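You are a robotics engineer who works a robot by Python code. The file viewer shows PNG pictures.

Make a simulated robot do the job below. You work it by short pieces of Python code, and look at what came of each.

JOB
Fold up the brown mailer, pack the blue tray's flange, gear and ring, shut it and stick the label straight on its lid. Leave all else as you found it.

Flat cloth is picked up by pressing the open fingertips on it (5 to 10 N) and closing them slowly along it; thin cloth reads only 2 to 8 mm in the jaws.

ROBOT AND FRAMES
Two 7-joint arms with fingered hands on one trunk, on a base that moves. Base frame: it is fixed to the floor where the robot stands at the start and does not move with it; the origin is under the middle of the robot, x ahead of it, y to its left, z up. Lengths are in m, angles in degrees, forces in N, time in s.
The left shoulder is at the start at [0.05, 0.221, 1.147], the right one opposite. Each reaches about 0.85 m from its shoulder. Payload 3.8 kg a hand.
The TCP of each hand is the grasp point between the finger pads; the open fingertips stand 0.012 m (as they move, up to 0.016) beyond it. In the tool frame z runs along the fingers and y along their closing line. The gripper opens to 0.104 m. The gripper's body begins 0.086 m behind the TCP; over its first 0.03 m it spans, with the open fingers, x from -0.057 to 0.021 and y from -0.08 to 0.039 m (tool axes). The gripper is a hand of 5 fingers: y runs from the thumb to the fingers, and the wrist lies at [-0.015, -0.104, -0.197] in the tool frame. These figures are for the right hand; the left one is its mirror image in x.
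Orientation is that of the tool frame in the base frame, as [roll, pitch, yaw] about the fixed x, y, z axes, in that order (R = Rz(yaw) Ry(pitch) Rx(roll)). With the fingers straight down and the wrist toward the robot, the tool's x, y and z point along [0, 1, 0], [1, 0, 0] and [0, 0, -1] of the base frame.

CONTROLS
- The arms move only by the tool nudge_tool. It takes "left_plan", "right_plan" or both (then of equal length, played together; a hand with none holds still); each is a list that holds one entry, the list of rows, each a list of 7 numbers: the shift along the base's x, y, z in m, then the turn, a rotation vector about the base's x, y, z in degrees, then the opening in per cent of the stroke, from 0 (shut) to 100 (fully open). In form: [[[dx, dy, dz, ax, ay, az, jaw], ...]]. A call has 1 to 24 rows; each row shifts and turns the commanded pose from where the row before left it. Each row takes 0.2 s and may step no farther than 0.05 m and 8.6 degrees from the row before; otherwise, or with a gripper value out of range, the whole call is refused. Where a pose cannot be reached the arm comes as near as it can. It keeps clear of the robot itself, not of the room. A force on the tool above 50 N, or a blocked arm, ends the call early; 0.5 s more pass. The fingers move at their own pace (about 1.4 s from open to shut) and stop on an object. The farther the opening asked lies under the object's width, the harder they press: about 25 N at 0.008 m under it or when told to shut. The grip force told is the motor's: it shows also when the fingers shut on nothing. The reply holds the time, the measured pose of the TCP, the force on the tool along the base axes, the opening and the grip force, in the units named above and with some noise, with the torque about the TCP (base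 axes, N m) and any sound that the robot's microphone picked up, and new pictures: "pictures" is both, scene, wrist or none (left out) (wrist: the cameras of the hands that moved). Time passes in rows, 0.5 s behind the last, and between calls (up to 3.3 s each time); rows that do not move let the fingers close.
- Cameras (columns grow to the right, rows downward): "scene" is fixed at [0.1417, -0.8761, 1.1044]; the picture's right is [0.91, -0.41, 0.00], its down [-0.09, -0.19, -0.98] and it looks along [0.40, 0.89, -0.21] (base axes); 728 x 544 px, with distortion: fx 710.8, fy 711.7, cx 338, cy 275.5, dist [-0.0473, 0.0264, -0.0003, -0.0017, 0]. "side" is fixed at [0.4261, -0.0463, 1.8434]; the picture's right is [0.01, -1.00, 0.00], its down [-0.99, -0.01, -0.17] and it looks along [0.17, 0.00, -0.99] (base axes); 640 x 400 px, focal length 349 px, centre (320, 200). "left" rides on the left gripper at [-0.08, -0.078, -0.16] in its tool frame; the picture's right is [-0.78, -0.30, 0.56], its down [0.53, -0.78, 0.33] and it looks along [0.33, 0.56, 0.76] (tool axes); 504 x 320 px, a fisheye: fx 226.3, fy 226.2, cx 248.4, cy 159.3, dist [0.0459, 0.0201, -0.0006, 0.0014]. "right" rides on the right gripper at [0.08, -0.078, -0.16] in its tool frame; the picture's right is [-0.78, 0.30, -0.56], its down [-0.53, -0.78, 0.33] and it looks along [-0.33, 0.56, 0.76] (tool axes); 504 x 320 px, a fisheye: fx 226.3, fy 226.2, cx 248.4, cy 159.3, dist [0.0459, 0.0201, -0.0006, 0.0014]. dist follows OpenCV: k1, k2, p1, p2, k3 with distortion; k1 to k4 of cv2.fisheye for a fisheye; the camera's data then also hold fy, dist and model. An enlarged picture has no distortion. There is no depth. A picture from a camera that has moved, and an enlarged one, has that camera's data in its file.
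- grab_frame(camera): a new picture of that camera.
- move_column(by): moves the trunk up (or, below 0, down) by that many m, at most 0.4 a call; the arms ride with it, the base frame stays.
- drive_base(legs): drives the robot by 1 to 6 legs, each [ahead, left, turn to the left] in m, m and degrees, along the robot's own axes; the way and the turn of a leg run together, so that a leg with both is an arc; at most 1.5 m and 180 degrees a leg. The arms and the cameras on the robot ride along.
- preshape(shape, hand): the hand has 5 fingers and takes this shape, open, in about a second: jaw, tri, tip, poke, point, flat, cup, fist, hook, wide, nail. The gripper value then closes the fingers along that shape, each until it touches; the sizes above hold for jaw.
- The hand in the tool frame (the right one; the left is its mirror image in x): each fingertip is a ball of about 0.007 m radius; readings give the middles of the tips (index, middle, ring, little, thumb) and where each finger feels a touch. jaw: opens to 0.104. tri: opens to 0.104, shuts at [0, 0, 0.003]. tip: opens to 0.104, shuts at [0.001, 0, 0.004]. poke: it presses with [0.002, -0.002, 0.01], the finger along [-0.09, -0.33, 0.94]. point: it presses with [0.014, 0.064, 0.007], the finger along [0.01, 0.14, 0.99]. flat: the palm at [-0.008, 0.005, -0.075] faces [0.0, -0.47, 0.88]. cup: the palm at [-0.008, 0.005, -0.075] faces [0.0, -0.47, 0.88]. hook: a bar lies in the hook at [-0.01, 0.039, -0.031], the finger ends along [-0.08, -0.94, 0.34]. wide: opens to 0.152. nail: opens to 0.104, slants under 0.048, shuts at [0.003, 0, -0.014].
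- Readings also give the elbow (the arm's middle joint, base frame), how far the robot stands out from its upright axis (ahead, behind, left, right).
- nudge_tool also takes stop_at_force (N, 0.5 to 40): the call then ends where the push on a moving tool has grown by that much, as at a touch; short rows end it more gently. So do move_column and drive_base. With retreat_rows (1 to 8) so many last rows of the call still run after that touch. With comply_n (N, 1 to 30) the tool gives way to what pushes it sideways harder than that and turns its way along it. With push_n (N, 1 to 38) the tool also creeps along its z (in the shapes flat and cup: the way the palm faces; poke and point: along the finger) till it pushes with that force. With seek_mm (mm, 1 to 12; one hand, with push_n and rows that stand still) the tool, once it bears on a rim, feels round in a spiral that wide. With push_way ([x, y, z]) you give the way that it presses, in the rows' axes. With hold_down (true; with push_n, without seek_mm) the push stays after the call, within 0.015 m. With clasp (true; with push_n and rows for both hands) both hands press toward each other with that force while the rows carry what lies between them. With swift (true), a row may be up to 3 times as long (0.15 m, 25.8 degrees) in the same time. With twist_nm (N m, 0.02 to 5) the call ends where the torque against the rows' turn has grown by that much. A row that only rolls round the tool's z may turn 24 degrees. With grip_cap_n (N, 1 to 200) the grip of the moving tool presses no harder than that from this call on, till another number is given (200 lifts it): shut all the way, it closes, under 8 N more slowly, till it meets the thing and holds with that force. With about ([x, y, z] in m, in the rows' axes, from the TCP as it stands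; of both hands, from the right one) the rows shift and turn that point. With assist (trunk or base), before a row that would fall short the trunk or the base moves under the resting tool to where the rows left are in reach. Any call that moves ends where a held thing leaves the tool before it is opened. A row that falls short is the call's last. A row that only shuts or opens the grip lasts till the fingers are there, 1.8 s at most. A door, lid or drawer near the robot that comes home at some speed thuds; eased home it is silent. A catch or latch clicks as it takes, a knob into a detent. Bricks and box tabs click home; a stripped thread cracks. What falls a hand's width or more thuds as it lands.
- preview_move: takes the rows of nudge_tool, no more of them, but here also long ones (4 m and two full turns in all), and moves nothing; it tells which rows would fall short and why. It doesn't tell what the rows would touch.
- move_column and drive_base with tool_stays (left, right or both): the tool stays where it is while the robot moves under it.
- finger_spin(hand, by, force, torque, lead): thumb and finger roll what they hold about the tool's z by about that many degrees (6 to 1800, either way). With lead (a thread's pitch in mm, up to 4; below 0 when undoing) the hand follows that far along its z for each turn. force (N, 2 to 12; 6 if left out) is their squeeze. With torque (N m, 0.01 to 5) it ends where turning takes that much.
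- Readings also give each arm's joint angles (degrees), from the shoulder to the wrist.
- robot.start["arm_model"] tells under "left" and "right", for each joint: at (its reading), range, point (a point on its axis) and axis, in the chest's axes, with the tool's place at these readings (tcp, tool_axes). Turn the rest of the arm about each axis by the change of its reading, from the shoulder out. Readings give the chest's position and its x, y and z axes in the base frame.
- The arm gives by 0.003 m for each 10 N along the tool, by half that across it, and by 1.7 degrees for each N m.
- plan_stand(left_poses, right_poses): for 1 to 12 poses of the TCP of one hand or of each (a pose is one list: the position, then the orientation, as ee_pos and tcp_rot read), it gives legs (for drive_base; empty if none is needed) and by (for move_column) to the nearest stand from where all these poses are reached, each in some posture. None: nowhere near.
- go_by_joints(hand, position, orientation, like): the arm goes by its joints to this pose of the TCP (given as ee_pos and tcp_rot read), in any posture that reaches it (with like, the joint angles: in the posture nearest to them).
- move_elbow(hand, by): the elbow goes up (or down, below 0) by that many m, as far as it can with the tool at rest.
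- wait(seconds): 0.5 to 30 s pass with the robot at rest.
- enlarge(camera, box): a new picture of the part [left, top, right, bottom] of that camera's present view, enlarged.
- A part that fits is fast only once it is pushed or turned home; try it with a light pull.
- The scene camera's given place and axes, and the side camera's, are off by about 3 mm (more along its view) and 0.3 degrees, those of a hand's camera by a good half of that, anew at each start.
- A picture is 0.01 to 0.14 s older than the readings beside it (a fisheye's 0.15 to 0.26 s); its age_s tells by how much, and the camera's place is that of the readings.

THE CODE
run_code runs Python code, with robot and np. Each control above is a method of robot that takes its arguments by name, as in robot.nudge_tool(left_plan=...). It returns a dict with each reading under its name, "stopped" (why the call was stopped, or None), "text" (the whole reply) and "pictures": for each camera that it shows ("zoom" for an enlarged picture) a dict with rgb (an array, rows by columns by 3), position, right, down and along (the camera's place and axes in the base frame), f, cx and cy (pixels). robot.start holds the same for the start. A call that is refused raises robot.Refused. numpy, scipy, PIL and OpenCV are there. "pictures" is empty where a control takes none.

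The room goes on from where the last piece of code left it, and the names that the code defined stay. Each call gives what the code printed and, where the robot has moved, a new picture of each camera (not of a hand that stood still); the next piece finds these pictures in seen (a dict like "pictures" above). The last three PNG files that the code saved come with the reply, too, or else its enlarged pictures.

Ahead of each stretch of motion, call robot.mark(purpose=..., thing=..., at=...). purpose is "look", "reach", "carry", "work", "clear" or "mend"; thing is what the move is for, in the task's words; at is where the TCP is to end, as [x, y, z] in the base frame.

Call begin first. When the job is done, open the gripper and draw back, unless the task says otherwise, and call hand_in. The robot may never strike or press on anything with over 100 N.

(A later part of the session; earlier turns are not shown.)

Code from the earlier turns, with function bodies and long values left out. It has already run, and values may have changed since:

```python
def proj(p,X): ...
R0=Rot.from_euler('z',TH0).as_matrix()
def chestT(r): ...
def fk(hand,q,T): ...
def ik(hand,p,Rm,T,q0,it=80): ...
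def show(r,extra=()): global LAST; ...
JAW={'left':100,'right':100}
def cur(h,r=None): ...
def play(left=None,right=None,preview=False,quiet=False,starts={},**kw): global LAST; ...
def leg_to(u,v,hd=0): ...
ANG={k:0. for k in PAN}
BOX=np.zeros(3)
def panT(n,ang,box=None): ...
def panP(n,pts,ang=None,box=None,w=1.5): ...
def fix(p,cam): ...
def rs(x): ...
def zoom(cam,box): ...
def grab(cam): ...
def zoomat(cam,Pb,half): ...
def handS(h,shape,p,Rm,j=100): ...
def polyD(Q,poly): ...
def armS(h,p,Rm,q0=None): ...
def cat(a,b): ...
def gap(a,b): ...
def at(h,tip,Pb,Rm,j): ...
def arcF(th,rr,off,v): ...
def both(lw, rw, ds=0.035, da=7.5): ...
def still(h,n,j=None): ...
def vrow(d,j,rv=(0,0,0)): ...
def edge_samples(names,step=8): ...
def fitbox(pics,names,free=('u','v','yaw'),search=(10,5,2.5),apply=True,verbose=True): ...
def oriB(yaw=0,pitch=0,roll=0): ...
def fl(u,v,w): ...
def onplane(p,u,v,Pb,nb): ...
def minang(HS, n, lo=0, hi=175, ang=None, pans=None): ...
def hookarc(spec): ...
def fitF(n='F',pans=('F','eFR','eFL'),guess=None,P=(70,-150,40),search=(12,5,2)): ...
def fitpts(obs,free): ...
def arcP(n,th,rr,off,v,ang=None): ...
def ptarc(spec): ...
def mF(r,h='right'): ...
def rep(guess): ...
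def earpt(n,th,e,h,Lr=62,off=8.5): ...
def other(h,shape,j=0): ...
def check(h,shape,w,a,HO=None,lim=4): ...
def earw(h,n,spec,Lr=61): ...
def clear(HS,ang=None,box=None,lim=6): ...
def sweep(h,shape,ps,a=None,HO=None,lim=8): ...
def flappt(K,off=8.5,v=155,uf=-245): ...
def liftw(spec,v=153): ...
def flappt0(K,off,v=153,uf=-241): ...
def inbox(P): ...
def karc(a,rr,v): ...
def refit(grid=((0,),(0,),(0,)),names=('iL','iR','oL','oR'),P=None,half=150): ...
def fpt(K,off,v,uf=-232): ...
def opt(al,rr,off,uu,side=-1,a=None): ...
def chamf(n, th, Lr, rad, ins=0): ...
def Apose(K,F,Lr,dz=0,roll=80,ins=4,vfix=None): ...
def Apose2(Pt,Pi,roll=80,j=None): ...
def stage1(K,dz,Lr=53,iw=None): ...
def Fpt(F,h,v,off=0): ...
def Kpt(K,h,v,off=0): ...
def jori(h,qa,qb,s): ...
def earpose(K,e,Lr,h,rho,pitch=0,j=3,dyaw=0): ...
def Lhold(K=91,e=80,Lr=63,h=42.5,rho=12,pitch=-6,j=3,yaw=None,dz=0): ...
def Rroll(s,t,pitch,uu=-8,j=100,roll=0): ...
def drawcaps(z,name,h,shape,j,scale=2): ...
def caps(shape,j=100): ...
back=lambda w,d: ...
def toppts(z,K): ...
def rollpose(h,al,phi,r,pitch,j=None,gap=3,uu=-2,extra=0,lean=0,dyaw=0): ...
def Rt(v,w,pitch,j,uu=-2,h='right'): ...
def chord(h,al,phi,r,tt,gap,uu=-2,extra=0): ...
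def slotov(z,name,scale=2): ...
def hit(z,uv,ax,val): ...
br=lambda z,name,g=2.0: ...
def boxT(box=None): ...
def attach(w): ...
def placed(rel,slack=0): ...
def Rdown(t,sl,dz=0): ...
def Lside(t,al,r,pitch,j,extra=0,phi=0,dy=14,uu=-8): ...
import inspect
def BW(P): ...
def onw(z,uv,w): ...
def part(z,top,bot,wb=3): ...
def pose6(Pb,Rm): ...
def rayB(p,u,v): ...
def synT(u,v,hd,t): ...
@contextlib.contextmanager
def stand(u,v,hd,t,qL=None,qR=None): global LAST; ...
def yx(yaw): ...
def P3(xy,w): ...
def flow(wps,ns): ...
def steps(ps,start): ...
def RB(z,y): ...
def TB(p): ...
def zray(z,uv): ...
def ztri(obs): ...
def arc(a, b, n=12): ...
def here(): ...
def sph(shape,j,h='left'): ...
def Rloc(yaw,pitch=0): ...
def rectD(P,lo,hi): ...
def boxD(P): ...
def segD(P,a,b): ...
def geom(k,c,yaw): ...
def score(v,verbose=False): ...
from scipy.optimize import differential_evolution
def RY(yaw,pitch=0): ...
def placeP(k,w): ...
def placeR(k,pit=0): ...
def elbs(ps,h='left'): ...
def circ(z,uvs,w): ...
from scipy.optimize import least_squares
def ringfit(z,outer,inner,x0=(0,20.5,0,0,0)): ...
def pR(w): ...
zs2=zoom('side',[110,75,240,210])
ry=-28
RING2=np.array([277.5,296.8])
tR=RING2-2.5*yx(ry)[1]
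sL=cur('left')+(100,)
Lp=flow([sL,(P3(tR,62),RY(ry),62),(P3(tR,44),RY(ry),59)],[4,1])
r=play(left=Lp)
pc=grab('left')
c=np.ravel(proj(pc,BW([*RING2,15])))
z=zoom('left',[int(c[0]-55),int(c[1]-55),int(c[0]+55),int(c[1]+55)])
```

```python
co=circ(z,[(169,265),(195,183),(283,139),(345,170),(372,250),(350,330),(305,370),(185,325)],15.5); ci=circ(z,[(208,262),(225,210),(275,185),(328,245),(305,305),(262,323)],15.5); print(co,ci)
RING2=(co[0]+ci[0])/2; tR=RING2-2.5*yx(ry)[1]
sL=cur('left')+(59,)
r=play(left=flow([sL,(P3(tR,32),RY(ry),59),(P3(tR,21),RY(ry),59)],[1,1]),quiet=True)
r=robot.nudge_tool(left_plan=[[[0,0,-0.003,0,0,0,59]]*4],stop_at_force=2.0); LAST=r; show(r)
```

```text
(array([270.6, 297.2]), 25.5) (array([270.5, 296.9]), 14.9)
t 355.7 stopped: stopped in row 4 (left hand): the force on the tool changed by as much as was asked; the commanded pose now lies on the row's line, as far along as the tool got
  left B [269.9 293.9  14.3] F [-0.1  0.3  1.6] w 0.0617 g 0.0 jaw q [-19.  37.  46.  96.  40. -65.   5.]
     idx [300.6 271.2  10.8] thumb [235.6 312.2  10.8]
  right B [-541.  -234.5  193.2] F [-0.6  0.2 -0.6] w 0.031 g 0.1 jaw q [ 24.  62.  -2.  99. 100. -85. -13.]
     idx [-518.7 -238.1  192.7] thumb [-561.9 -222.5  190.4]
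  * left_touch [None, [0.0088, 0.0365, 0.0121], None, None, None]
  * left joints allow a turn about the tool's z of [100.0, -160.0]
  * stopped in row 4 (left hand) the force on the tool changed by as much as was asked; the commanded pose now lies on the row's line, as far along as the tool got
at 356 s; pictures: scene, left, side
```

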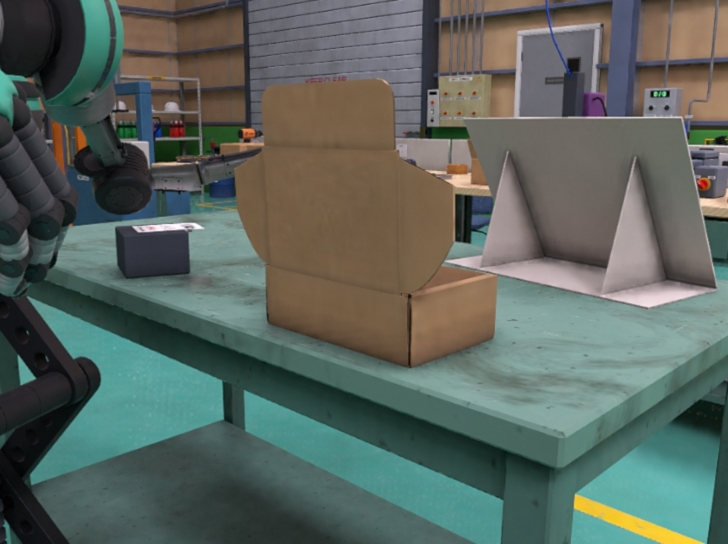

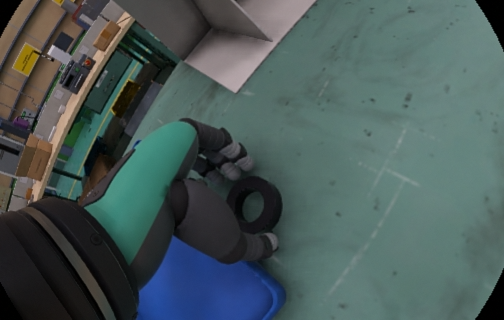

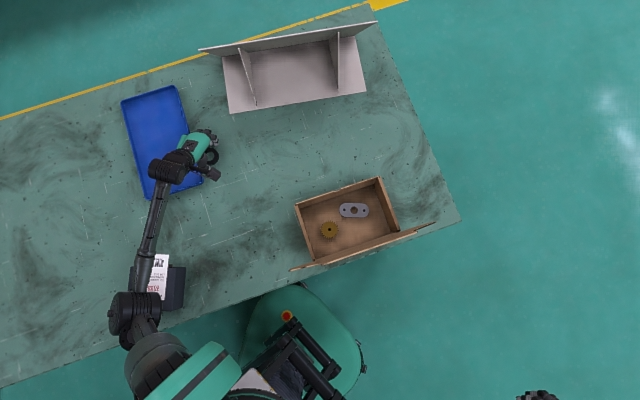

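```python
r=robot.nudge_tool(left_plan=[[[0,0,0.0008,0,0,0,53],[0,0,0,0,0,0,40],[0,0,0,0,0,0,40]]],grip_cap_n=13); LAST=r; JAW['left']=40; show(r); print(r['left_fingertips'])
placed_=[(np.array([27,-12.5]),np.array([11.5,-53.5]),20),(np.array([-9.5,50.4]),np.array([-9.5,50.4]),26)]
SPr=sph('jaw',55)
def scR(v,verbose=False):
    c=np.array(v[:2]); y,x=yx(v[2]); tcp=c-2.5*x
    P=np.array([*tcp,17.])+SPr[0]@Rloc(v[2]).T
    s=[(boxD(P)-SPr[1]).min(),76-c[0]-26-6,113.5-abs(c[1])-26-7,c[0]-26+76+3]
    for a,b,rr in placed_:
        dh=np.maximum(0,segD(P[:,:2],a,b)-rr); dz=np.maximum(0,P[:,2]-17); s.append((np.hypot(dh,dz)-SPr[1]).min()); s.append(segD(c[None],a,b).min()-rr-26+3)
    if verbose: print(np.round(s,1))
    return min(s)
for bd in ([(-50,-20),(-85,20),(-175,-90)],[(20,50),(0,90),(-175,-60)],[(-50,-20),(0,90),(-175,-90)]):
    res=differential_evolution(lambda v:-scR(v),bd,seed=1,maxiter=60,popsize=15,polish=False); print(res.x.round(0),round(-res.fun,1)); scR(res.x,True)
```

```text
t 358.0 stopped: None
  left B [270.7 293.4  14.6] F [-0.8 -0.3  0.1] w 0.0431 g 6.2 jaw q [-19.  38.  46.  96.  40. -65.   5.]
     idx [293.2 275.1  10.6] thumb [244.8 306.7  12.2]
  right B [-540.9 -234.5  193.3] F [0.2 0.2 0. ] w 0.031 g 0.1 jaw q [ 24.  62.  -2.  99. 100. -85. -13.]
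     idx [-518.6 -238.1  192.8] thumb [-561.8 -222.6  190.5]
  * left_mean force [0.1, -0.09, -0.08]
  * left_touch [[-0.0051, 0.0226, 0.0042], [0.0092, 0.0255, 0.0042], [0.0223, 0.0217, -0.0006], None, [0.0026, -0.0245, 0.0033]]
  * right_mean force [0.17, 0.0, 0.06]
  * left joints allow a turn about the tool's z of [100.0, -160.0]
[[-0.0055, 0.0285, 0.004], [0.0112, 0.0311, 0.0037], [0.0271, 0.0235, -0.0001], [0.0432, 0.0266, -0.0118], [-0.0005, -0.0291, 0.0024]]
[ -28.  -19. -129.] 6.5
[ 6.5 72.3 61.7 24.7 14.   6.5  6.5 22.7]
[  41.   60. -112.] 2.7
[ 2.7  2.7 20.6 94.3  9.2 30.8  2.7  2.7]
[ -23.    0. -154.] 3.1
[ 3.1 66.7 80.5 30.3  8.3  7.9  3.1  3.1]
at 358 s; pictures: scene, left, side
```

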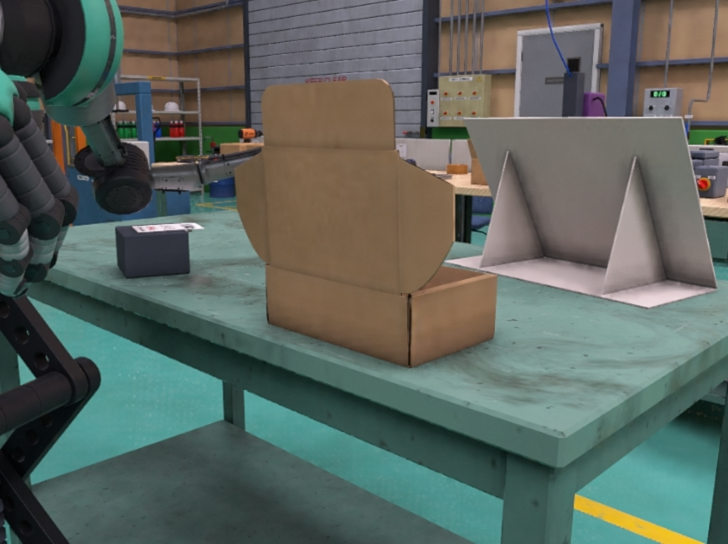

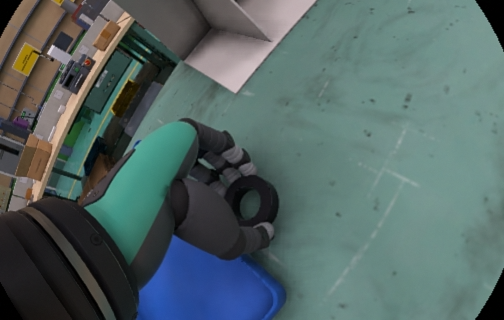

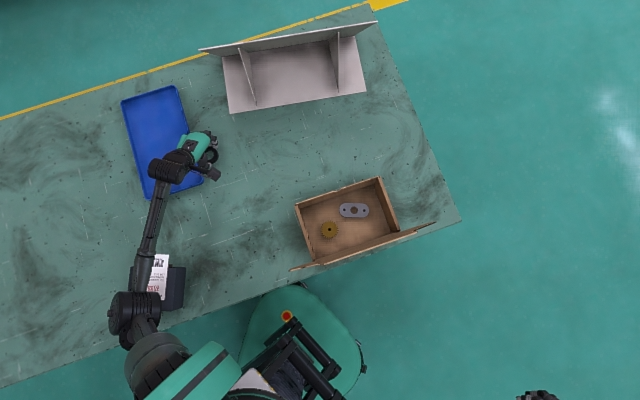

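```python
r=robot.nudge_tool(left_plan=[[[0,0,0,0,0,0,32],[0,0,0,0,0,0,32]]],grip_cap_n=13); LAST=r; JAW['left']=32; show(r)
tc=np.array([t for t in r['left_touch'] if t is not None])[:,:2]*1000
cc=least_squares(lambda c:np.linalg.norm(tc-c,axis=1)-25.8,[5,0]).x; print('ring in tool',cc)
def scR(v,verbose=False):
    c=np.array(v[:2]); y,x=yx(v[2]); tcp=c-cc[0]*x-cc[1]*y
    P=np.array([*tcp,17.])+SPr[0]@Rloc(v[2]).T
    s=[(boxD(P)-SPr[1]).min(),76-c[0]-26-6,113.5-abs(c[1])-26-7,c[0]-26+76+3]
    for a,b,rr in placed_:
        dh=np.maximum(0,segD(P[:,:2],a,b)-rr); dz=np.maximum(0,P[:,2]-17); s.append((np.hypot(dh,dz)-SPr[1]).min()); s.append(segD(c[None],a,b).min()-rr-26+1)
    if verbose: print(np.round(s,1),tcp.round(1))
    return min(s)
SPr=sph('jaw',52)
for bd in ([(-50,-20),(-85,20),(-175,-90)],[(20,50),(0,90),(-175,-60)]):
    res=differential_evolution(lambda v:-scR(v),bd,seed=1,maxiter=60,popsize=15,polish=False); print(res.x.round(1),round(-res.fun,1)); scR(res.x,True)
print(ANG['K'],ANG['lid'])
```

```text
t 358.8 stopped: None
  left B [270.6 293.4  14.5] F [ 0.6 -0.2  0.1] w 0.0421 g 13.0 jaw q [-19.  38.  46.  96.  40. -65.   5.]
     idx [291.5 274.4  10.5] thumb [244.7 306.7  12.1]
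  right B [-540.9 -234.4  193.3] F [-0.4  0.1 -0.4] w 0.031 g 0.0 jaw q [ 24.  62.  -2.  99. 100. -85. -13.]
     idx [-518.6 -238.   192.8] thumb [-561.8 -222.5  190.5]
  * left_mean force [0.08, 0.02, -0.4]
  * left_touch [[-0.0056, 0.0234, 0.004], [0.01, 0.0261, 0.004], [0.023, 0.0199, -0.0001], None, [0.0007, -0.0241, 0.003]]
  * right_mean force [-0.04, -0.19, -0.17]
  * left joints allow a turn about the tool's z of [100.0, -160.0]
ring in tool [6.1963 0.6589]
[ -28.1  -18.3 -129. ] 4.5
[ 4.5 72.1 62.2 24.9 13.5  4.5  4.5 20.2] [-32.5 -13.9]
[  42.4   59.2 -108.8] 1.6
[ 1.6  1.6 21.3 95.4 11.3 28.3  1.7  1.6] [36.7 61.8]
86.73954367731614 1.0248442796399473
at 359 s; pictures: scene, side
```

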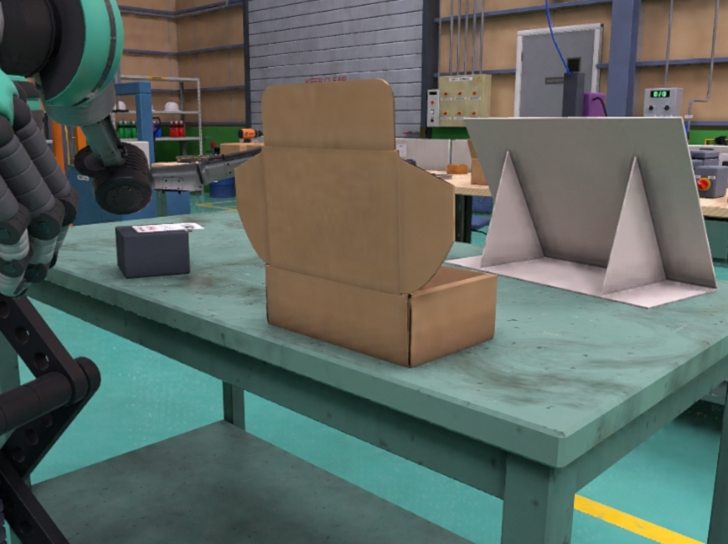

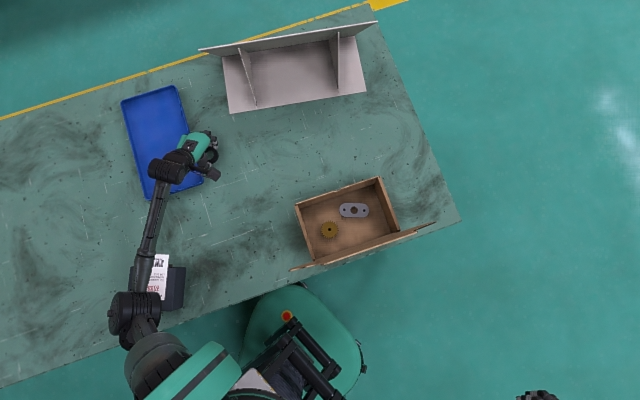

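```python
tcpR=np.array([-31.5,-12.0]); RR_=RY(-129+BOX[2])
sL=cur('left')+(32,); p0=TB(sL[0]); pp=TB(pR(0))
Lp=flow([sL,(BW(p0+[0,-2,14]),sL[1],32),(BW(p0+[-14,-16,62]),RY(-36),32),(BW([130,150,118]),RY(-84),32),(BW([pp[0]+26,pp[1]+22,120]),RR_,32),(BW(pp+[5,3,90]),RR_,32),(pR(42),RR_,32)],[2,2,6,7,2,3])
print(steps(Lp,sL),len(Lp)); sweep('left','jaw',[(p[0],p[1],45) for p in Lp],ANG,lim=45); elbs(Lp)
```

```text
(np.float64(38.0), np.float64(8.0)) 22
rows 22 near {'table:fin': (7.4, 0), 'table:th': (9.1, 0), 'disp:elbow': (21.6, 0), 'label:elbow': (23.6, 0), 'tray:fin': (8.9, 0), 'tray:th': (8.6, 0), 'F:fin': (31.4, 12), 'sL:fin': (43.4, 11), 'iL:fin': (43.8, 11), 'F:th': (33.6, 13), 'eFL:th': (36.2, 12), 'oL:th': (33.4, 12), 'sL:th': (33.6, 12), 'iL:th': (34.6, 13), 'lid:fin': (9.9, 21), 'K:fin': (9.9, 21), 'lid:palm': (16.4, 21), 'tuck:cam': (17.4, 20), 'lid:cam': (15.5, 21), 'fL:cam': (15.0, 21), 'tuck:camarm': (39.3, 20), 'floor:fin': (27.7, 21), 'lid:camarm': (37.9, 21), 'fL:camarm': (37.9, 21), 'sR:fin': (38.4, 21), 'iR:fin': (37.5, 21), 'floor:th': (29.3, 21), 'K:palm': (36.9, 21), 'eKR:fin': (42.8, 21), 'oR:fin': (43.7, 21)} gap (999,) ikerr 0 q [ 27.  45. -24. 100.  74. -73. -40.]
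2 [-20.  40.  49.  99.  44. -69.   3.] dq 4 err 0.0 elb [-89. 522. 176.]
5 [-21.  44.  50. 105.  58. -75. -10.] dq 5 err 0.0 elb [-76. 526. 191.]
8 [-18.  48.  42. 111.  69. -78. -20.] dq 4 err 0.0 elb [-56. 516. 201.]
11 [ -9.  56.  25. 113.  77. -76. -25.] dq 7 err 0.0 elb [-24. 488. 219.]
14 [ 17.  58.  -6. 110.  81. -75. -30.] dq 10 err 0.0 elb [  6. 422. 230.]
17 [ 31.  49. -20. 104.  79. -80. -36.] dq 3 err 0.0 elb [ -1. 360. 210.]
20 [ 28.  46. -23. 101.  75. -75. -39.] dq 2 err 0.0 elb [-13. 359. 193.]
21 [ 27.  45. -24. 100.  74. -73. -40.] dq 2 err 0.0 elb [-17. 361. 189.]
at 359 s; pictures: none, as the robot has not moved
```

```python
robot.mark(purpose="carry",thing="ring",at=[float(x) for x in pR(17)])
r=play(left=Lp); print(TB(r['left_elbow']), np.round(inbox(TB(r['left_ee_pos'])),1))
z=zoom('left',[170,110,350,290])
```

```text
t 363.7 stopped: None
  left B [-60.1 -36.4  44.3] F [-0.6  0.8 -1.8] w 0.0421 g 13.3 jaw q [ 26.  44. -22. 101.  73. -74. -40.]
     idx [-81.6 -54.6  41.1] thumb [-42.9 -12.9  41.9]
  right B [-540.7 -234.7  193.2] F [-0.2  0.2 -0.1] w 0.031 g 0.1 jaw q [ 24.  62.  -2.  99. 100. -85. -13.]
     idx [-518.4 -238.3  192.7] thumb [-561.7 -222.7  190.4]
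  * left_touch [[-0.0045, 0.0233, 0.0041], [0.0094, 0.026, 0.0044], [0.0226, 0.0207, 0.0001], None, [0.0018, -0.0239, 0.0033]]
  * left joints allow a turn about the tool's z of [150.0, -150.0]
[-17.3066 362.2978 182.7   ] [[-32.7 -11.2  44.3]]
at 364 s; pictures: scene, left, side, 695_zoom.png
```

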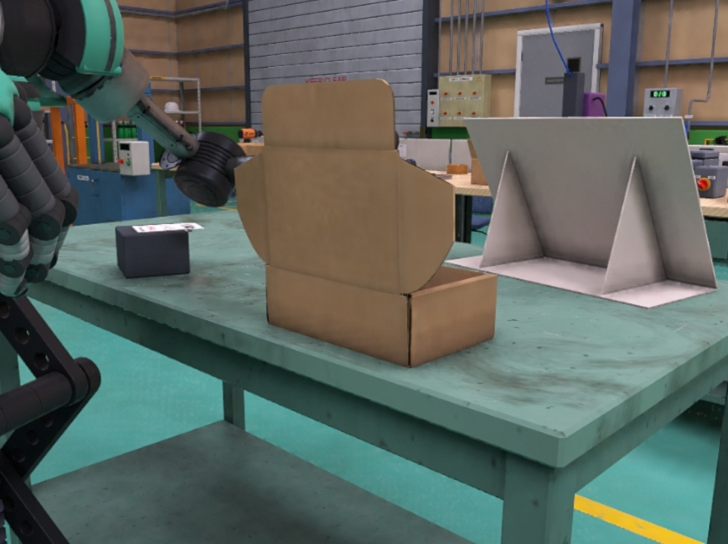

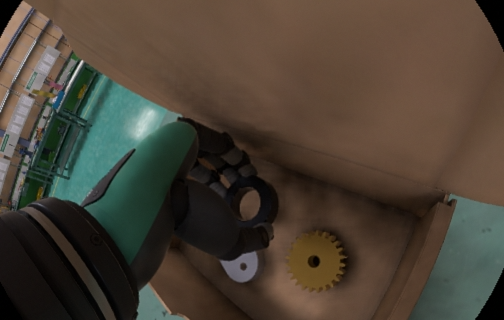

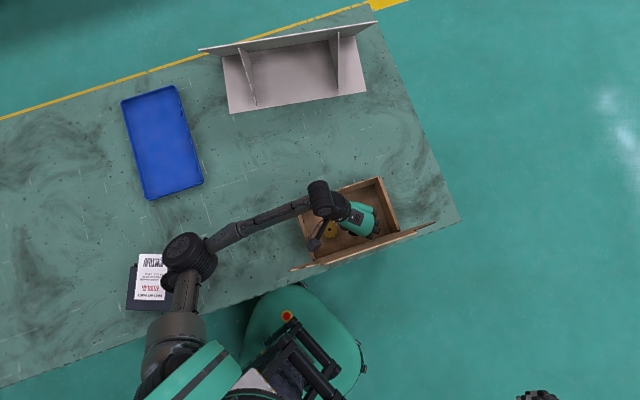

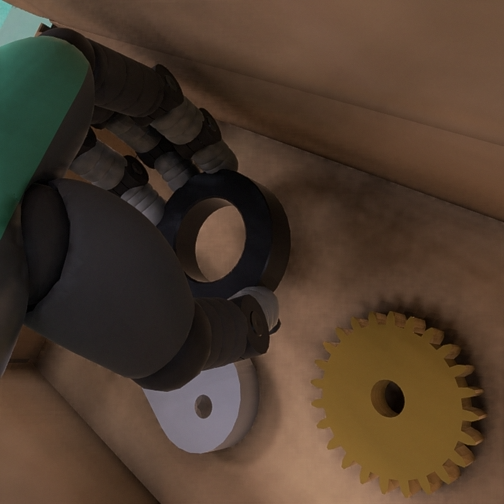

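```python
print('flange hole',np.round(inbox(onw(z,(203,406),19)),1),'gear',np.round(inbox(onw(z,(388,398),19)),1))
sL=cur('left')+(32,); tcpR=np.array([-32.0,-12.0])
r=play(left=flow([sL,(pR(23),RR_,32)],[2]),quiet=True)
r=robot.nudge_tool(left_plan=[[[0,0,-0.003,0,0,0,32]]*4],stop_at_force=2.0); LAST=r; show(r)
```

```text
flange hole [[29.6 -6.  19. ]] gear [[-9.1 51.7 19. ]]
t 365.7 stopped: stopped in row 4 (left hand): the force on the tool changed by as much as was asked; the commanded pose now lies on the row's line, as far along as the tool got
  left B [-59.1 -37.9  18.9] F [ 0.1 -0.7 -0.5] w 0.0418 g 13.1 jaw q [ 24.  44. -23.  99.  72. -71. -42.]
     idx [-80.6 -56.1  15.6] thumb [-41.9 -14.4  16.4]
  right B [-540.8 -234.7  193.1] F [ 0.3  0.9 -0.4] w 0.031 g 0.0 jaw q [ 24.  62.  -2.  99. 100. -85. -13.]
     idx [-518.5 -238.3  192.6] thumb [-561.8 -222.7  190.3]
  * left_touch [[-0.0046, 0.0228, 0.0041], [0.0094, 0.0256, 0.0035], [0.0231, 0.0201, -0.0001], None, [0.0023, -0.0239, 0.003]]
  * left joints allow a turn about the tool's z of [150.0, -160.0]
  * stopped in row 4 (left hand) the force on the tool changed by as much as was asked; the commanded pose now lies on the row's line, as far along as the tool got
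at 366 s; pictures: scene, left, side
```

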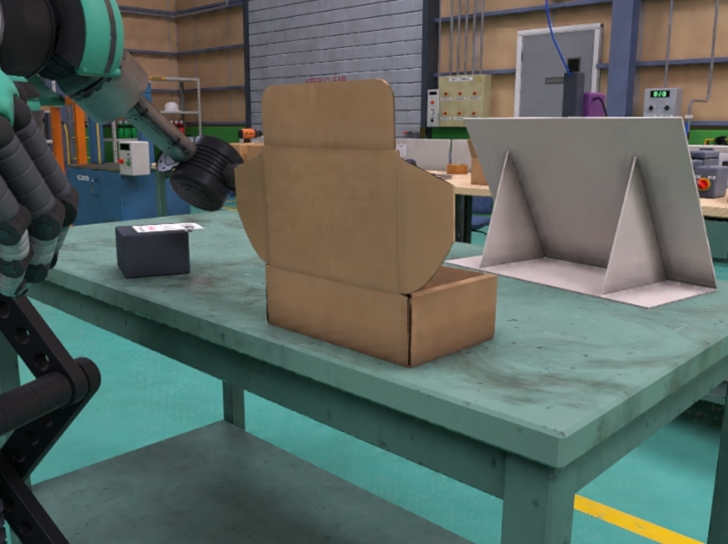

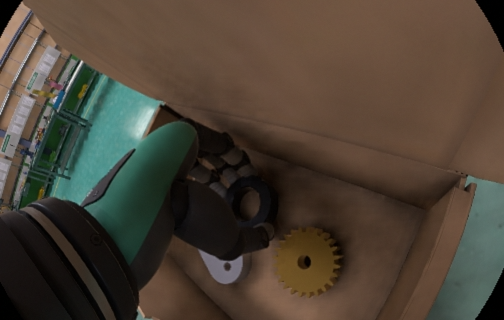

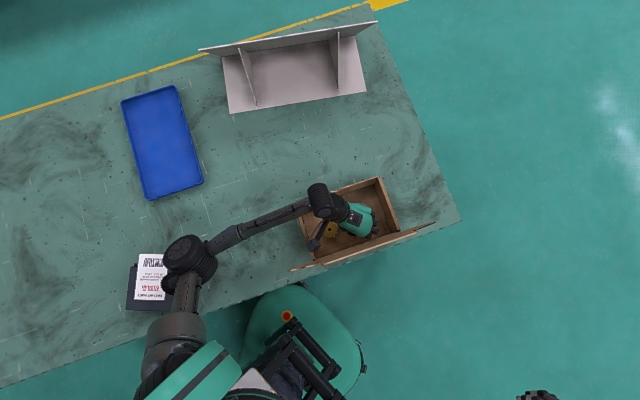

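```python
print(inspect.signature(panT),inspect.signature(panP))
def A(**kw): a=dict(ANG); a.update(kw); return a
def onpan(n,ang,p,z,y):
    T=panT(n,ang,None); P=T[:3,:3]@np.array(p,float)+T[:3,3]
    return BW(P),RB(T[:3,:3]@np.array(z,float),T[:3,:3]@np.array(y,float))
def tuckpose(h,tau,l=46,vv=88,beta=30,j=0,back=0,phi=None,over=0):
    sg=1 if h=='left' else -1; b=np.radians(beta); z=np.array([np.sin(b),-sg*np.cos(b),0])
    kw={} if phi is None else {'lid':phi}
    p,_=onpan('tuck',A(tuck=tau,**kw),np.array([-304-l,sg*vv,1.5])-back*z,z,(0,0,1))
    _,Rm=onpan('tuck',A(tuck=tau+over,**kw),(0,0,0),z,(0,0,1))
    return (p,Rm,j)
def flappose(h,th,thh,phi,s=106,d=52,beta=25,j=0,off=(0,0,0),phih=None):
    sg=1 if h=='left' else -1; n='fL' if sg>0 else 'fR'; b=np.radians(beta); z=np.array([np.sin(b),-sg*np.cos(b),0])
    p,_=onpan(n,A(**{n:th,'lid':phi}),(-154.5-s-off[0],sg*(110.5+d+off[1]),1.5+off[2]),z,(0,0,1))
    _,Rm=onpan(n,A(**{n:thh,'lid':ANG['lid'] if phih is None else phih}),(0,0,0),z,(0,0,1))
    return (p,Rm,j)
def qpath(h,ps,T,q0):
    q=np.array(q0,float); out=[]
    for p in ps: o=ik(h,p[0],p[1],T,q); q=o[0]; out.append((q.copy(),o[1]*1000,o[2],TB(o[3][3])))
    return out
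for us in (-530,-480,-430):
    T=synT(us,-37,1.6,0.07); print('stand',us)
    for q0 in ([24,62,-2,99,100,-85,-13],[39,79,-29,99,117,-70,-18]):
        o=qpath('right',[tuckpose('right',t) for t in range(0,126,5)],T,q0)
        print(' tuck',[(x[0].round(0).tolist(),round(x[1],1),x[3].round(0).tolist()) for x in (o[0],o[-1])])
        for beta,thh in ((25,60),(25,75),(10,60),(40,75)):
            ps=[flappose('right',t,min(t,thh),1,beta=beta) for t in range(0,98,6)]+[flappose('right',96,thh,f,beta=beta) for f in range(5,46,8)]
            o=qpath('right',ps,T,q0); print(' flap',beta,thh,[(x[0].round(0).tolist(),round(x[1],1),x[3].round(0).tolist()) for x in (o[0],o[-1])])
```

```text
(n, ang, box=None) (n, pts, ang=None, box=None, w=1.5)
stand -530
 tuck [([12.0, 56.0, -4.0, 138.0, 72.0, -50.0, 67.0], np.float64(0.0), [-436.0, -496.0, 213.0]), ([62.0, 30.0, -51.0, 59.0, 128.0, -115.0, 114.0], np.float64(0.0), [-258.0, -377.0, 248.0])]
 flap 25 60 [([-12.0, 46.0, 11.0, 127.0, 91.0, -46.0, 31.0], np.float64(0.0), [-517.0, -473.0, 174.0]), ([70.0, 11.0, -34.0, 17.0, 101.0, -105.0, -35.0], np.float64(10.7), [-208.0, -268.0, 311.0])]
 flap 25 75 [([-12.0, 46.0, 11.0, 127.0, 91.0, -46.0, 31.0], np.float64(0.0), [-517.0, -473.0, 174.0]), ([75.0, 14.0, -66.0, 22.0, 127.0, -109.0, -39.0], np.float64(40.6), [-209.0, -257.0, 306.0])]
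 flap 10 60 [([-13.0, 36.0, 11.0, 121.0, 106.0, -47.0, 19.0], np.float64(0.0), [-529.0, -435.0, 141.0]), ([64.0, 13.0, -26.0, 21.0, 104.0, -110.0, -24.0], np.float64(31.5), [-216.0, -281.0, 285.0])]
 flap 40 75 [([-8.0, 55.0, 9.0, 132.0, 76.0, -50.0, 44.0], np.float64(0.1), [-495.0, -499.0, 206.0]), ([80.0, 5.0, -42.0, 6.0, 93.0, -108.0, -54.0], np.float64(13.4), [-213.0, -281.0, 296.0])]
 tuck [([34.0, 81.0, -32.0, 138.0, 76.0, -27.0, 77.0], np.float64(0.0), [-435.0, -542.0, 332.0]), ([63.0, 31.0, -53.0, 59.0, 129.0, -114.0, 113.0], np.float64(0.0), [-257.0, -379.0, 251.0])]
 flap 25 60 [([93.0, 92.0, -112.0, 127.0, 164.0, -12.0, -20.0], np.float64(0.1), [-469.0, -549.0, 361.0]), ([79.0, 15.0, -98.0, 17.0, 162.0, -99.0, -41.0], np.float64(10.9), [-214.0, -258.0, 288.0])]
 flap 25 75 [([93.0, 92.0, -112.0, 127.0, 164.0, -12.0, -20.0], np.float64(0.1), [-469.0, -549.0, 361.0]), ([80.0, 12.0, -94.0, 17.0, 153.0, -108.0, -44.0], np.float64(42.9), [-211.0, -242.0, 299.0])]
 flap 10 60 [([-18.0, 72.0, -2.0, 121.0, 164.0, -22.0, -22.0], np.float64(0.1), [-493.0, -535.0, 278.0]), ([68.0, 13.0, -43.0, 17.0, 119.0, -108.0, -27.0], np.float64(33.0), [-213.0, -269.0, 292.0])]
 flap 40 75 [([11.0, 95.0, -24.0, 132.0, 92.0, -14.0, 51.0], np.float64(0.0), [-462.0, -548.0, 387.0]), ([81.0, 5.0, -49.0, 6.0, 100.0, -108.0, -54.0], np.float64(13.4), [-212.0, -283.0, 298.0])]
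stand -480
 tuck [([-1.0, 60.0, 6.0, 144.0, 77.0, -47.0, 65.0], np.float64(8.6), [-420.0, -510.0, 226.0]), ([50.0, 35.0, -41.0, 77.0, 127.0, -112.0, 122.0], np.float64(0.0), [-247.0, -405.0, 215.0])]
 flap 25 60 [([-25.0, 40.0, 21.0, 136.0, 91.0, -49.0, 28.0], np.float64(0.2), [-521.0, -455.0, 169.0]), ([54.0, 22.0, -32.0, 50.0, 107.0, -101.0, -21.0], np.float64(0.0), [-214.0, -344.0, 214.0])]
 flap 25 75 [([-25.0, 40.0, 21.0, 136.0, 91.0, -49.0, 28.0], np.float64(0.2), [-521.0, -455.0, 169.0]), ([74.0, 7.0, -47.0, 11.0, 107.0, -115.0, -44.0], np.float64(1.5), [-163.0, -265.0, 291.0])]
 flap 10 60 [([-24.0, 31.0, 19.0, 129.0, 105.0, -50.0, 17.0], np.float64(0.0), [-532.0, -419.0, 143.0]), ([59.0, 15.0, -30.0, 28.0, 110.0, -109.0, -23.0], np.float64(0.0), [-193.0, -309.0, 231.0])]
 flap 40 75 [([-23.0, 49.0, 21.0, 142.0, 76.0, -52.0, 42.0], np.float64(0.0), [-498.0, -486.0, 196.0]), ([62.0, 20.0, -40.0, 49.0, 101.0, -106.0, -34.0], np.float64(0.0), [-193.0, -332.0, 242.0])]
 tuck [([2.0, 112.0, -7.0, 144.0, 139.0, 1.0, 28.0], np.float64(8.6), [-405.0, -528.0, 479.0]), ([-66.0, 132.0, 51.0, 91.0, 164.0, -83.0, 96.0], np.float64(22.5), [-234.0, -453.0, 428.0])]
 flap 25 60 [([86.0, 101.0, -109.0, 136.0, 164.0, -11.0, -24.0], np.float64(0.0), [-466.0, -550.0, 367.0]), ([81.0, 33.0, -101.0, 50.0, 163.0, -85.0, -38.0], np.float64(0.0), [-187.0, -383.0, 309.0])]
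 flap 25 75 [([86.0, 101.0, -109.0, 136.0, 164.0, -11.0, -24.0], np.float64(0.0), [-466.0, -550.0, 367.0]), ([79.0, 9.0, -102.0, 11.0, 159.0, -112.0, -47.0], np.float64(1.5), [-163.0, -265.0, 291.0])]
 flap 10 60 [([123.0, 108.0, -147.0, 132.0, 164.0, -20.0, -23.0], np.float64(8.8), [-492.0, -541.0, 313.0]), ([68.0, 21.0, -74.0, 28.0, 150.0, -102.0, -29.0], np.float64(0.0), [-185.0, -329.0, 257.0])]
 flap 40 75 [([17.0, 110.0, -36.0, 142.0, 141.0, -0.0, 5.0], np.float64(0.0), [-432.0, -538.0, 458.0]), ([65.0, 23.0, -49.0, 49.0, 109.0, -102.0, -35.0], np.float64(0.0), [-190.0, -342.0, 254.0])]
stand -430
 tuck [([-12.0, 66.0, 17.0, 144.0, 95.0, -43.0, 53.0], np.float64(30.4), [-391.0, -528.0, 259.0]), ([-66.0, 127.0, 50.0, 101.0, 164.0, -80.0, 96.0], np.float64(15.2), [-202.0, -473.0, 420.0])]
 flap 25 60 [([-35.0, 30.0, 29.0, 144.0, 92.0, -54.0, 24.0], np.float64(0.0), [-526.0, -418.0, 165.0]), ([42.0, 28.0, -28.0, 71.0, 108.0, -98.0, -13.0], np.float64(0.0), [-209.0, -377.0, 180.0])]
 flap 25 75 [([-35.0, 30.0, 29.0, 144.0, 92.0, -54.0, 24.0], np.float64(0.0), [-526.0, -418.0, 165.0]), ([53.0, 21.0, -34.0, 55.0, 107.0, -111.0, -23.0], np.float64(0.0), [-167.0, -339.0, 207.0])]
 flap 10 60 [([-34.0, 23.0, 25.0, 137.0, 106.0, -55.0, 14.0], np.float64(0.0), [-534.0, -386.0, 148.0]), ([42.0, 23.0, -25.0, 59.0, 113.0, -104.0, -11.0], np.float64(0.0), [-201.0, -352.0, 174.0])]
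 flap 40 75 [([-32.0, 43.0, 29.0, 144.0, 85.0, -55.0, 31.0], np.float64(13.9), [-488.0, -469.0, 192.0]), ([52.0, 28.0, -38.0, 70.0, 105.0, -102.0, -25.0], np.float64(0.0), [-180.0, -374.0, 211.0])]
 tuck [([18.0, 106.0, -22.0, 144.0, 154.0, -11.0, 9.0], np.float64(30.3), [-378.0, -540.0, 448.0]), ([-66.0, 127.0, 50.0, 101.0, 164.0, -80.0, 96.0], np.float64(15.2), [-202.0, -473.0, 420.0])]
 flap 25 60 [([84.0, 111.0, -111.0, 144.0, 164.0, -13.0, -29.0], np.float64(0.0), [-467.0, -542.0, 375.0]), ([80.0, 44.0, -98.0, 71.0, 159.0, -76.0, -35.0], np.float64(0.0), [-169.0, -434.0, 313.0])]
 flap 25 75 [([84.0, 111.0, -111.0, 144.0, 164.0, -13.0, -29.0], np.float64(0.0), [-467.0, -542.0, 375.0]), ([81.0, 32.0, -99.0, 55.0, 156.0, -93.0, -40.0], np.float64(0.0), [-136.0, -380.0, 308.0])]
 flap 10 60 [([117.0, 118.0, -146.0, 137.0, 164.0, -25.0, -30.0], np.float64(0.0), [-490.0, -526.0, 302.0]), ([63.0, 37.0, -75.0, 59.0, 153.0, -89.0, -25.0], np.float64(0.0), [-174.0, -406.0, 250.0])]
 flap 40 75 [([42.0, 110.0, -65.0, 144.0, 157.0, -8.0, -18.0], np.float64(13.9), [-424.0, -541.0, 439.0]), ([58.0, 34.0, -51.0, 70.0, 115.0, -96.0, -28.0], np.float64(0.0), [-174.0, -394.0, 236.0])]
at 366 s; pictures: none, as the robot has not moved
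```

```python
ST=(-500,-37.5,1.6)
def sweepA(h,shape,ps,angs,lim=12,skip=()):
    q=np.array(LAST[h+'_joint angles']); near={}; T=chestT(LAST); qs=[]; err=0
    for i,(p,a) in enumerate(zip(ps,angs)):
        o=ik(h,p[0],p[1],T,q); q=o[0]; qs.append(q); err=max(err,o[1]*1000)
        ar=armS(h,p[0],p[1],q); HS=cat(handS(h,shape,p[0],p[1],p[2]),ar[0])
        c=clear(HS,a,None,lim)
        for k,v in (c.items() if isinstance(c,dict) else c):
            if any(k.startswith(s) for s in skip): continue
            if k not in near or v<near[k][0]: near[k]=(v,i)
    qs=np.array(qs); print(h,'near',near,'err',round(err,1),'\n   qmin',qs.min(0).round(0),'qmax',qs.max(0).round(0),'dq',np.abs(np.diff(qs,axis=0)).max().round(0) if len(qs)>1 else 0); return qs
ar=armS('left',*cur('left')); print(type(ar),len(ar),[type(x) for x in ar])
with stand(*ST,0.07,qL=[-10,45,10,130,90,-48,30],qR=[10,56,-4,138,72,-50,67]):
    ts=list(range(0,126,8))
    sweepA('right','jaw',[tuckpose('right',t,j=3) for t in ts],[A(tuck=t) for t in ts],skip=('tuck:th','tuck:fin'))
    for beta,thh in ((25,60),(35,60)):
        seq=[(t,min(t,thh),1) for t in range(0,101,10)]+[(100,thh,f) for f in range(5,46,5)]
        sweepA('left','jaw',[flappose('left',*x,beta=beta,j=3,d=48) for x in seq],[A(tuck=67,fL=x[0],fR=x[0],lid=x[2]) for x in seq],skip=('fL:th','fL:fin'))
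```

```text
<class 'tuple'> 3 [<class 'tuple'>, <class 'numpy.ndarray'>, <class 'numpy.float64'>]
right near {'fR:fin': (1.2, 15), 'lid:fin': (6.0, 15)} err 0.0 
   qmin [   3.   32.  -40.   72.   71. -114.   69.] qmax [ 54.  59.   3. 144. 122. -49. 118.] dq 9.0
left near {'tuck:fin': (0.3, 19), 'tuck:palm': (7.6, 19), 'oL:fin': (11.0, 19), 'sL:fin': (7.4, 19), 'iL:fin': (8.6, 19)} err 0.1 
   qmin [ -20.   19.  -34.   41.   90. -102.  -24.] qmax [ 59.  48.  17. 133. 115. -47.  31.] dq 13.0
left near {'tuck:palm': (3.3, 19), 'tuck:fin': (-8.0, 19)} err 0.1 
   qmin [-19.  24. -36.  54.  80. -96. -23.] qmax [ 57.  56.  17. 137. 112. -48.  40.] dq 14.0
at 366 s; pictures: none, as the robot has not moved
```

```python
with stand(*ST,0.07,qL=[20,40,-10,110,90,-70,30],qR=[50,35,-30,85,70,-95,30]):
    for phi,tau in ((42,67),(55,100),(70,103)):
        P=panP('tuck',[(-304-42,0)],A(lid=phi,tuck=tau),None,w=-7)[0]
        for pit in (10,20,30):
            Rm=oriB(0,pit); tip=np.array([-2.5,38,4])/1000
            p=BW(P)-Rm@tip; o=ik('right',p,Rm,chestT(LAST),np.array(LAST['right_joint angles'])); print(phi,tau,pit,P.round(0),o[0].round(0),round(o[1]*1000,1),round(o[2],2),TB(o[3][3]).round(0))
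# return drive
sL=cur('left')+(32,); p0=TB(sL[0])
wait_=(BW([45,215,150]),RY(-72),50)
Lp=[(sL[0],sL[1],51),(sL[0],sL[1],51)]+flow([(sL[0],sL[1],51),(BW(p0+[0,0,20]),sL[1],51),(BW(p0+[12,6,85]),sL[1],50),(BW([0,40,130]),RY(-116),50),wait_],[2,2,3,6])
print(steps(Lp,sL)); sweep('left','jaw',Lp,ANG,lim=20); elbs(Lp)
q=qpath('left',Lp,chestT(LAST),LAST['left_joint angles'])[-1][0]; qR=np.array(LAST['right_joint angles'])
for st in arc(here(),ST,10)[1]:
    T=synT(*st,0.07); o=ik('left',wait_[0],wait_[1],T,q); q=o[0]; f=fk('right',qR,T)
    print(np.round(st),q.round(0),round(o[1]*1000,1),'elbL',TB(o[3][3]).round(0),'| R tcp',TB(f[0]).round(0),'elb',TB(f[2][3]).round(0))
```

```text
42 67 10 [ 27. -23. 192.] [  68.   16.  -54.   99.   40. -108.   59.] 0.1 0.02 [-197. -305.  263.]
42 67 20 [ 27. -23. 192.] [  72.   12.  -53.   89.   48. -111.   56.] 0.0 0.0 [-188. -289.  280.]
42 67 30 [ 27. -23. 192.] [  75.    8.  -52.   77.   54. -114.   52.] 0.0 0.0 [-182. -269.  297.]
55 100 10 [ 35. -22. 138.] [  62.   16.  -56.   98.   35. -102.   58.] 0.1 0.02 [-210. -309.  237.]
55 100 20 [ 35. -22. 138.] [  67.   13.  -55.   88.   44. -105.   54.] 0.0 0.0 [-199. -292.  254.]
55 100 30 [ 35. -22. 138.] [  71.    9.  -53.   75.   51. -108.   50.] 0.0 0.0 [-189. -271.  272.]
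70 103 10 [ 44. -22.  98.] [ 59.  16. -57.  95.  32. -97.  57.] 0.1 0.02 [-220. -308.  220.]
70 103 20 [ 44. -22.  98.] [  63.   13.  -56.   85.   41. -100.   53.] 0.0 0.0 [-206. -291.  238.]
70 103 30 [ 44. -22.  98.] [  68.    8.  -55.   72.   48. -104.   48.] 0.0 0.0 [-195. -268.  258.]
(np.float64(34.3), np.float64(7.3))
rows 15 near {'floor:fin': (4.7, 0), 'floor:th': (6.1, 0), 'K:fin': (7.3, 0), 'lid:cam': (13.4, 0), 'lid:fin': (8.8, 3), 'lid:palm': (14.9, 0), 'fL:cam': (13.0, 0), 'table:fin': (7.7, 0), 'table:th': (9.1, 0), 'tuck:cam': (17.9, 3)} gap (999,) ikerr 0 q [-34.  36.  57. 139.  68. -84.  -7.]
2 [ 25.  44. -23.  99.  72. -72. -42.] dq 1 err 0.1 elb [-24. 362. 181.]
5 [ 31.  47. -19. 104.  77. -80. -37.] dq 3 err 0.0 elb [ -5. 356. 204.]
8 [ 11.  61.  -0. 113.  84. -76. -30.] dq 10 err 0.0 elb [  7. 440. 238.]
11 [-22.  55.  37. 128.  77. -77. -15.] dq 10 err 0.1 elb [-41. 523. 226.]
14 [-34.  36.  57. 139.  68. -84.  -7.] dq 6 err 0.0 elb [-124.  567.  192.]
[-479.  271.  -57.] [-30.  45.  51. 132.  72. -82. -10.] 0.0 elbL [-140.  563.  202.] | R tcp [-503. -267.  190.] elb [-823.  -75.  251.]
[-497.  240.  -51.] [-25.  52.  44. 126.  75. -79. -13.] 0.0 elbL [-158.  559.  219.] | R tcp [-460. -298.  190.] elb [-800. -143.  251.]
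[-511.  207.  -44.] [-20.  60.  36. 119.  80. -75. -17.] 0.1 elbL [-177.  555.  241.] | R tcp [-413. -323.  190.] elb [-768. -208.  251.]
[-522.  173.  -38.] [-12.  68.  25. 113.  86. -70. -22.] 0.0 elbL [-196.  549.  272.] | R tcp [-364. -343.  190.] elb [-730. -269.  251.]
[-528.  138.  -31.] [  6.  79.   1. 107.  96. -62. -27.] 0.1 elbL [-214.  541.  318.] | R tcp [-313. -357.  190.] elb [-685. -325.  251.]
[-531.  102.  -25.] [ 28.  70. -16. 101.  93. -71. -32.] 0.1 elbL [-235.  508.  285.] | R tcp [-261. -365.  190.] elb [-633. -376.  251.]
[-529.   66.  -18.] [ 39.  61. -22.  95.  89. -77. -38.] 0.1 elbL [-253.  472.  264.] | R tcp [-208. -367.  190.] elb [-577. -421.  251.]
[-523.   30.  -11.] [ 46.  54. -27.  89.  88. -82. -43.] 0.0 elbL [-266.  437.  255.] | R tcp [-155. -363.  190.] elb [-515. -458.  251.]
[-514.   -4.   -5.] [ 52.  48. -30.  83.  86. -85. -48.] 0.0 elbL [-277.  403.  252.] | R tcp [-103. -353.  190.] elb [-450. -489.  251.]
[-500.  -37.    2.] [ 57.  42. -33.  77.  86. -88. -53.] 0.0 elbL [-285.  371.  254.] | R tcp [ -52. -337.  190.] elb [-382. -512.  251.]
at 366 s; pictures: none, as the robot has not moved
```

```python
for wait_ in ((BW([5,70,132]),RY(-108),50),(BW([10,110,132]),RY(-100),50)):
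    Lp=[(sL[0],sL[1],51),(sL[0],sL[1],51)]+flow([(sL[0],sL[1],51),(BW(p0+[0,0,20]),sL[1],51),(BW(p0+[12,6,85]),sL[1],50),(BW([-18,20,126]),RY(-120),50),wait_],[2,2,2,3])
    print(steps(Lp,sL)); q=qpath('left',Lp,chestT(LAST),LAST['left_joint angles'])[-1][0]; print(q.round(0))
    for st in arc(here(),ST,10)[1]:
        with stand(*st,0.07,qL=q):
            o=ik('left',wait_[0],wait_[1],chestT(LAST),q); q=o[0]
            HS=cat(handS('left','jaw',*wait_),armS('left',wait_[0],wait_[1],q)[0])
            print(np.round(st),q.round(0),round(o[1]*1000,1),'elbL',TB(o[3][3]).round(0),clear(HS,ANG,None,40))
```

```text
(np.float64(34.2), np.float64(4.0))
[ -4.  62.  14. 120.  82. -73. -23.]
[-479.  271.  -57.] [ 10.  65.  -1. 114.  87. -72. -28.] 0.2 elbL [-31. 475. 254.] {}
[-497.  240.  -51.] [ 23.  62. -12. 109.  88. -75. -34.] 0.0 elbL [-63. 462. 247.] {}
[-511.  207.  -44.] [ 32.  56. -18. 104.  87. -80. -39.] 0.0 elbL [-96. 444. 236.] {}
[-522.  173.  -38.] [ 39.  51. -23.  99.  86. -84. -44.] 0.0 elbL [-125.  424.  229.] {}
[-528.  138.  -31.] [ 44.  46. -27.  94.  86. -87. -49.] 0.0 elbL [-151.  403.  227.] {}
[-531.  102.  -25.] [ 48.  41. -30.  89.  86. -90. -54.] 0.0 elbL [-174.  381.  227.] {}
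[-529.   66.  -18.] [ 52.  37. -33.  85.  86. -93. -58.] 0.0 elbL [-195.  359.  229.] {}
[-523.   30.  -11.] [ 55.  32. -36.  81.  86. -95. -62.] 0.0 elbL [-212.  337.  232.] {}
[-514.   -4.   -5.] [ 58.  28. -39.  77.  86. -97. -67.] 0.0 elbL [-227.  314.  236.] {}
[-500.  -37.    2.] [ 61.  24. -41.  74.  86. -99. -71.] 0.0 elbL [-239.  292.  240.] {}
(np.float64(35.8), np.float64(6.7))
[-21.  57.  31. 127.  79. -74. -18.]
[-479.  271.  -57.] [-12.  65.  21. 121.  85. -70. -23.] 0.0 elbL [-53. 517. 256.] {}
[-497.  240.  -51.] [  2.  72.   4. 115.  91. -66. -28.] 0.0 elbL [-75. 514. 284.] {}
[-511.  207.  -44.] [ 20.  69. -13. 110.  93. -70. -34.] 0.0 elbL [-106.  499.  275.] {}
[-522.  173.  -38.] [ 31.  62. -20. 105.  91. -76. -39.] 0.1 elbL [-138.  475.  254.] {}
[-528.  138.  -31.] [ 38.  55. -24. 100.  90. -81. -44.] 0.0 elbL [-165.  450.  242.] {}
[-531.  102.  -25.] [ 44.  50. -28.  95.  89. -85. -49.] 0.0 elbL [-190.  424.  236.] {}
[-529.   66.  -18.] [ 49.  45. -32.  90.  88. -88. -54.] 0.0 elbL [-210.  399.  234.] {}
[-523.   30.  -11.] [ 53.  40. -35.  85.  88. -91. -58.] 0.0 elbL [-228.  373.  235.] {}
[-514.   -4.   -5.] [ 56.  35. -37.  81.  88. -94. -63.] 0.0 elbL [-242.  347.  238.] {}
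[-500.  -37.    2.] [ 59.  30. -40.  77.  88. -96. -67.] 0.0 elbL [-254.  322.  241.] {}
at 366 s; pictures: none, as the robot has not moved
```

```python
wait_=(BW([0,55,132]),RY(-111),50)
Lp=[(sL[0],sL[1],51),(sL[0],sL[1],51)]+flow([(sL[0],sL[1],51),(BW(p0+[0,0,20]),sL[1],51),(BW(p0+[12,6,85]),sL[1],50),(BW([-20,15,126]),RY(-121),50),wait_],[2,2,2,2])
print(steps(Lp,sL))
robot.mark(purpose="clear",thing="ring",at=[float(x) for x in wait_[0]])
r=play(left=Lp); print(TB(r['left_elbow']))
```

```text
(np.float64(34.0), np.float64(5.0))
t 368.9 stopped: None
  left B [ -0.5  55.1 130.1] F [-1.2  0.4  0.6] w 0.0527 g 0.1 jaw q [  2.  62.   8. 118.  82. -74. -25.]
     idx [-18.2  26.4 126.6] thumb [ 11.4  87.5 126.7]
  right B [-541.2 -233.8  193.6] F [-0.1 -0.3 -0.7] w 0.031 g 0.1 jaw q [ 24.  62.  -2.  99. 100. -85. -13.]
     idx [-518.9 -237.5  193.1] thumb [-562.1 -221.8  190.8]
  * left joints allow a turn about the tool's z of [160.0, -100.0]
[ -0.4269 463.2615 238.9   ]
at 369 s; pictures: scene, left, side
```

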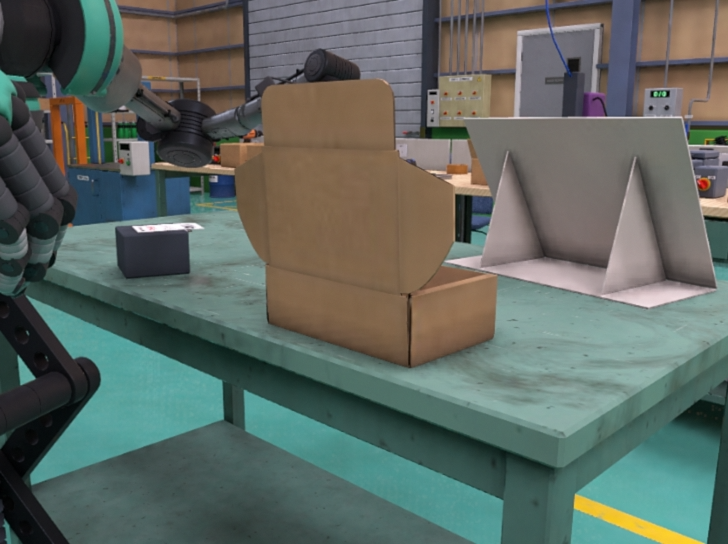

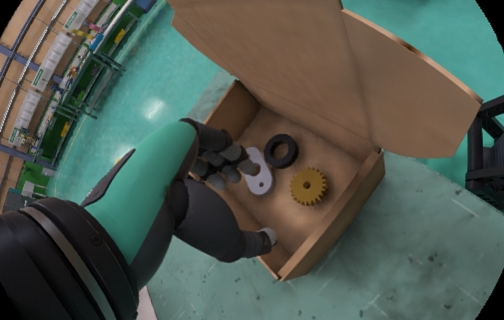

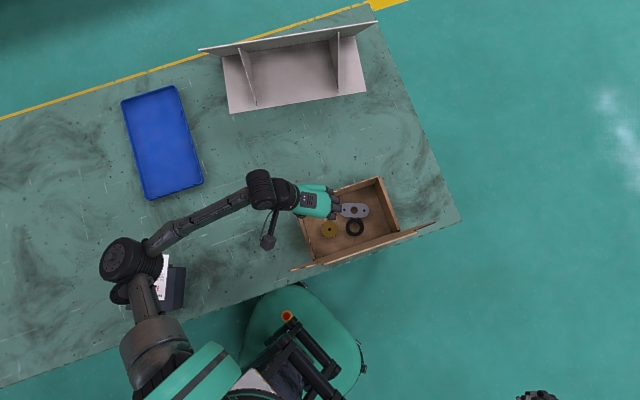

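```python
robot.mark(purpose="reach",thing="lid of the brown mailer",at=[float(x) for x in tuckpose('right',0)[0]])
lg=leg_to(*ST); print(lg)
r=robot.drive_base(legs=[[float(x) for x in lg]],tool_stays='left'); LAST=r; show(r); print(here(),TB(r['left_elbow']),TB(r['right_elbow']))
```

```text
[0.14539939775999264, -0.32886191489508926, 65.34375330334498]
t 378.6 stopped: None
  left B [ -3.4  54.9 130.4] F [-0.2  1.4  0.3] w 0.0527 g 0.0 jaw q [  59.   21.  -39.   74.   84. -102.  -72.]
     idx [-21.2  26.2 126.7] thumb [  8.5  87.3 127.3]
  right B [ -53.  -340.   192.6] F [0.4 0.3 0. ] w 0.031 g 0.1 jaw q [ 24.  62.  -2.  99. 100. -85. -13.]
     idx [ -40.3 -321.3  192.1] thumb [ -72.7 -354.   189.8]
(np.float64(-501.01075142076724), np.float64(-36.71532472611977), 1.3599999999999994) [-237.5704  276.8393  236.2   ] [-384.4664 -512.1468  252.7   ]
at 379 s; pictures: scene, right, side
```

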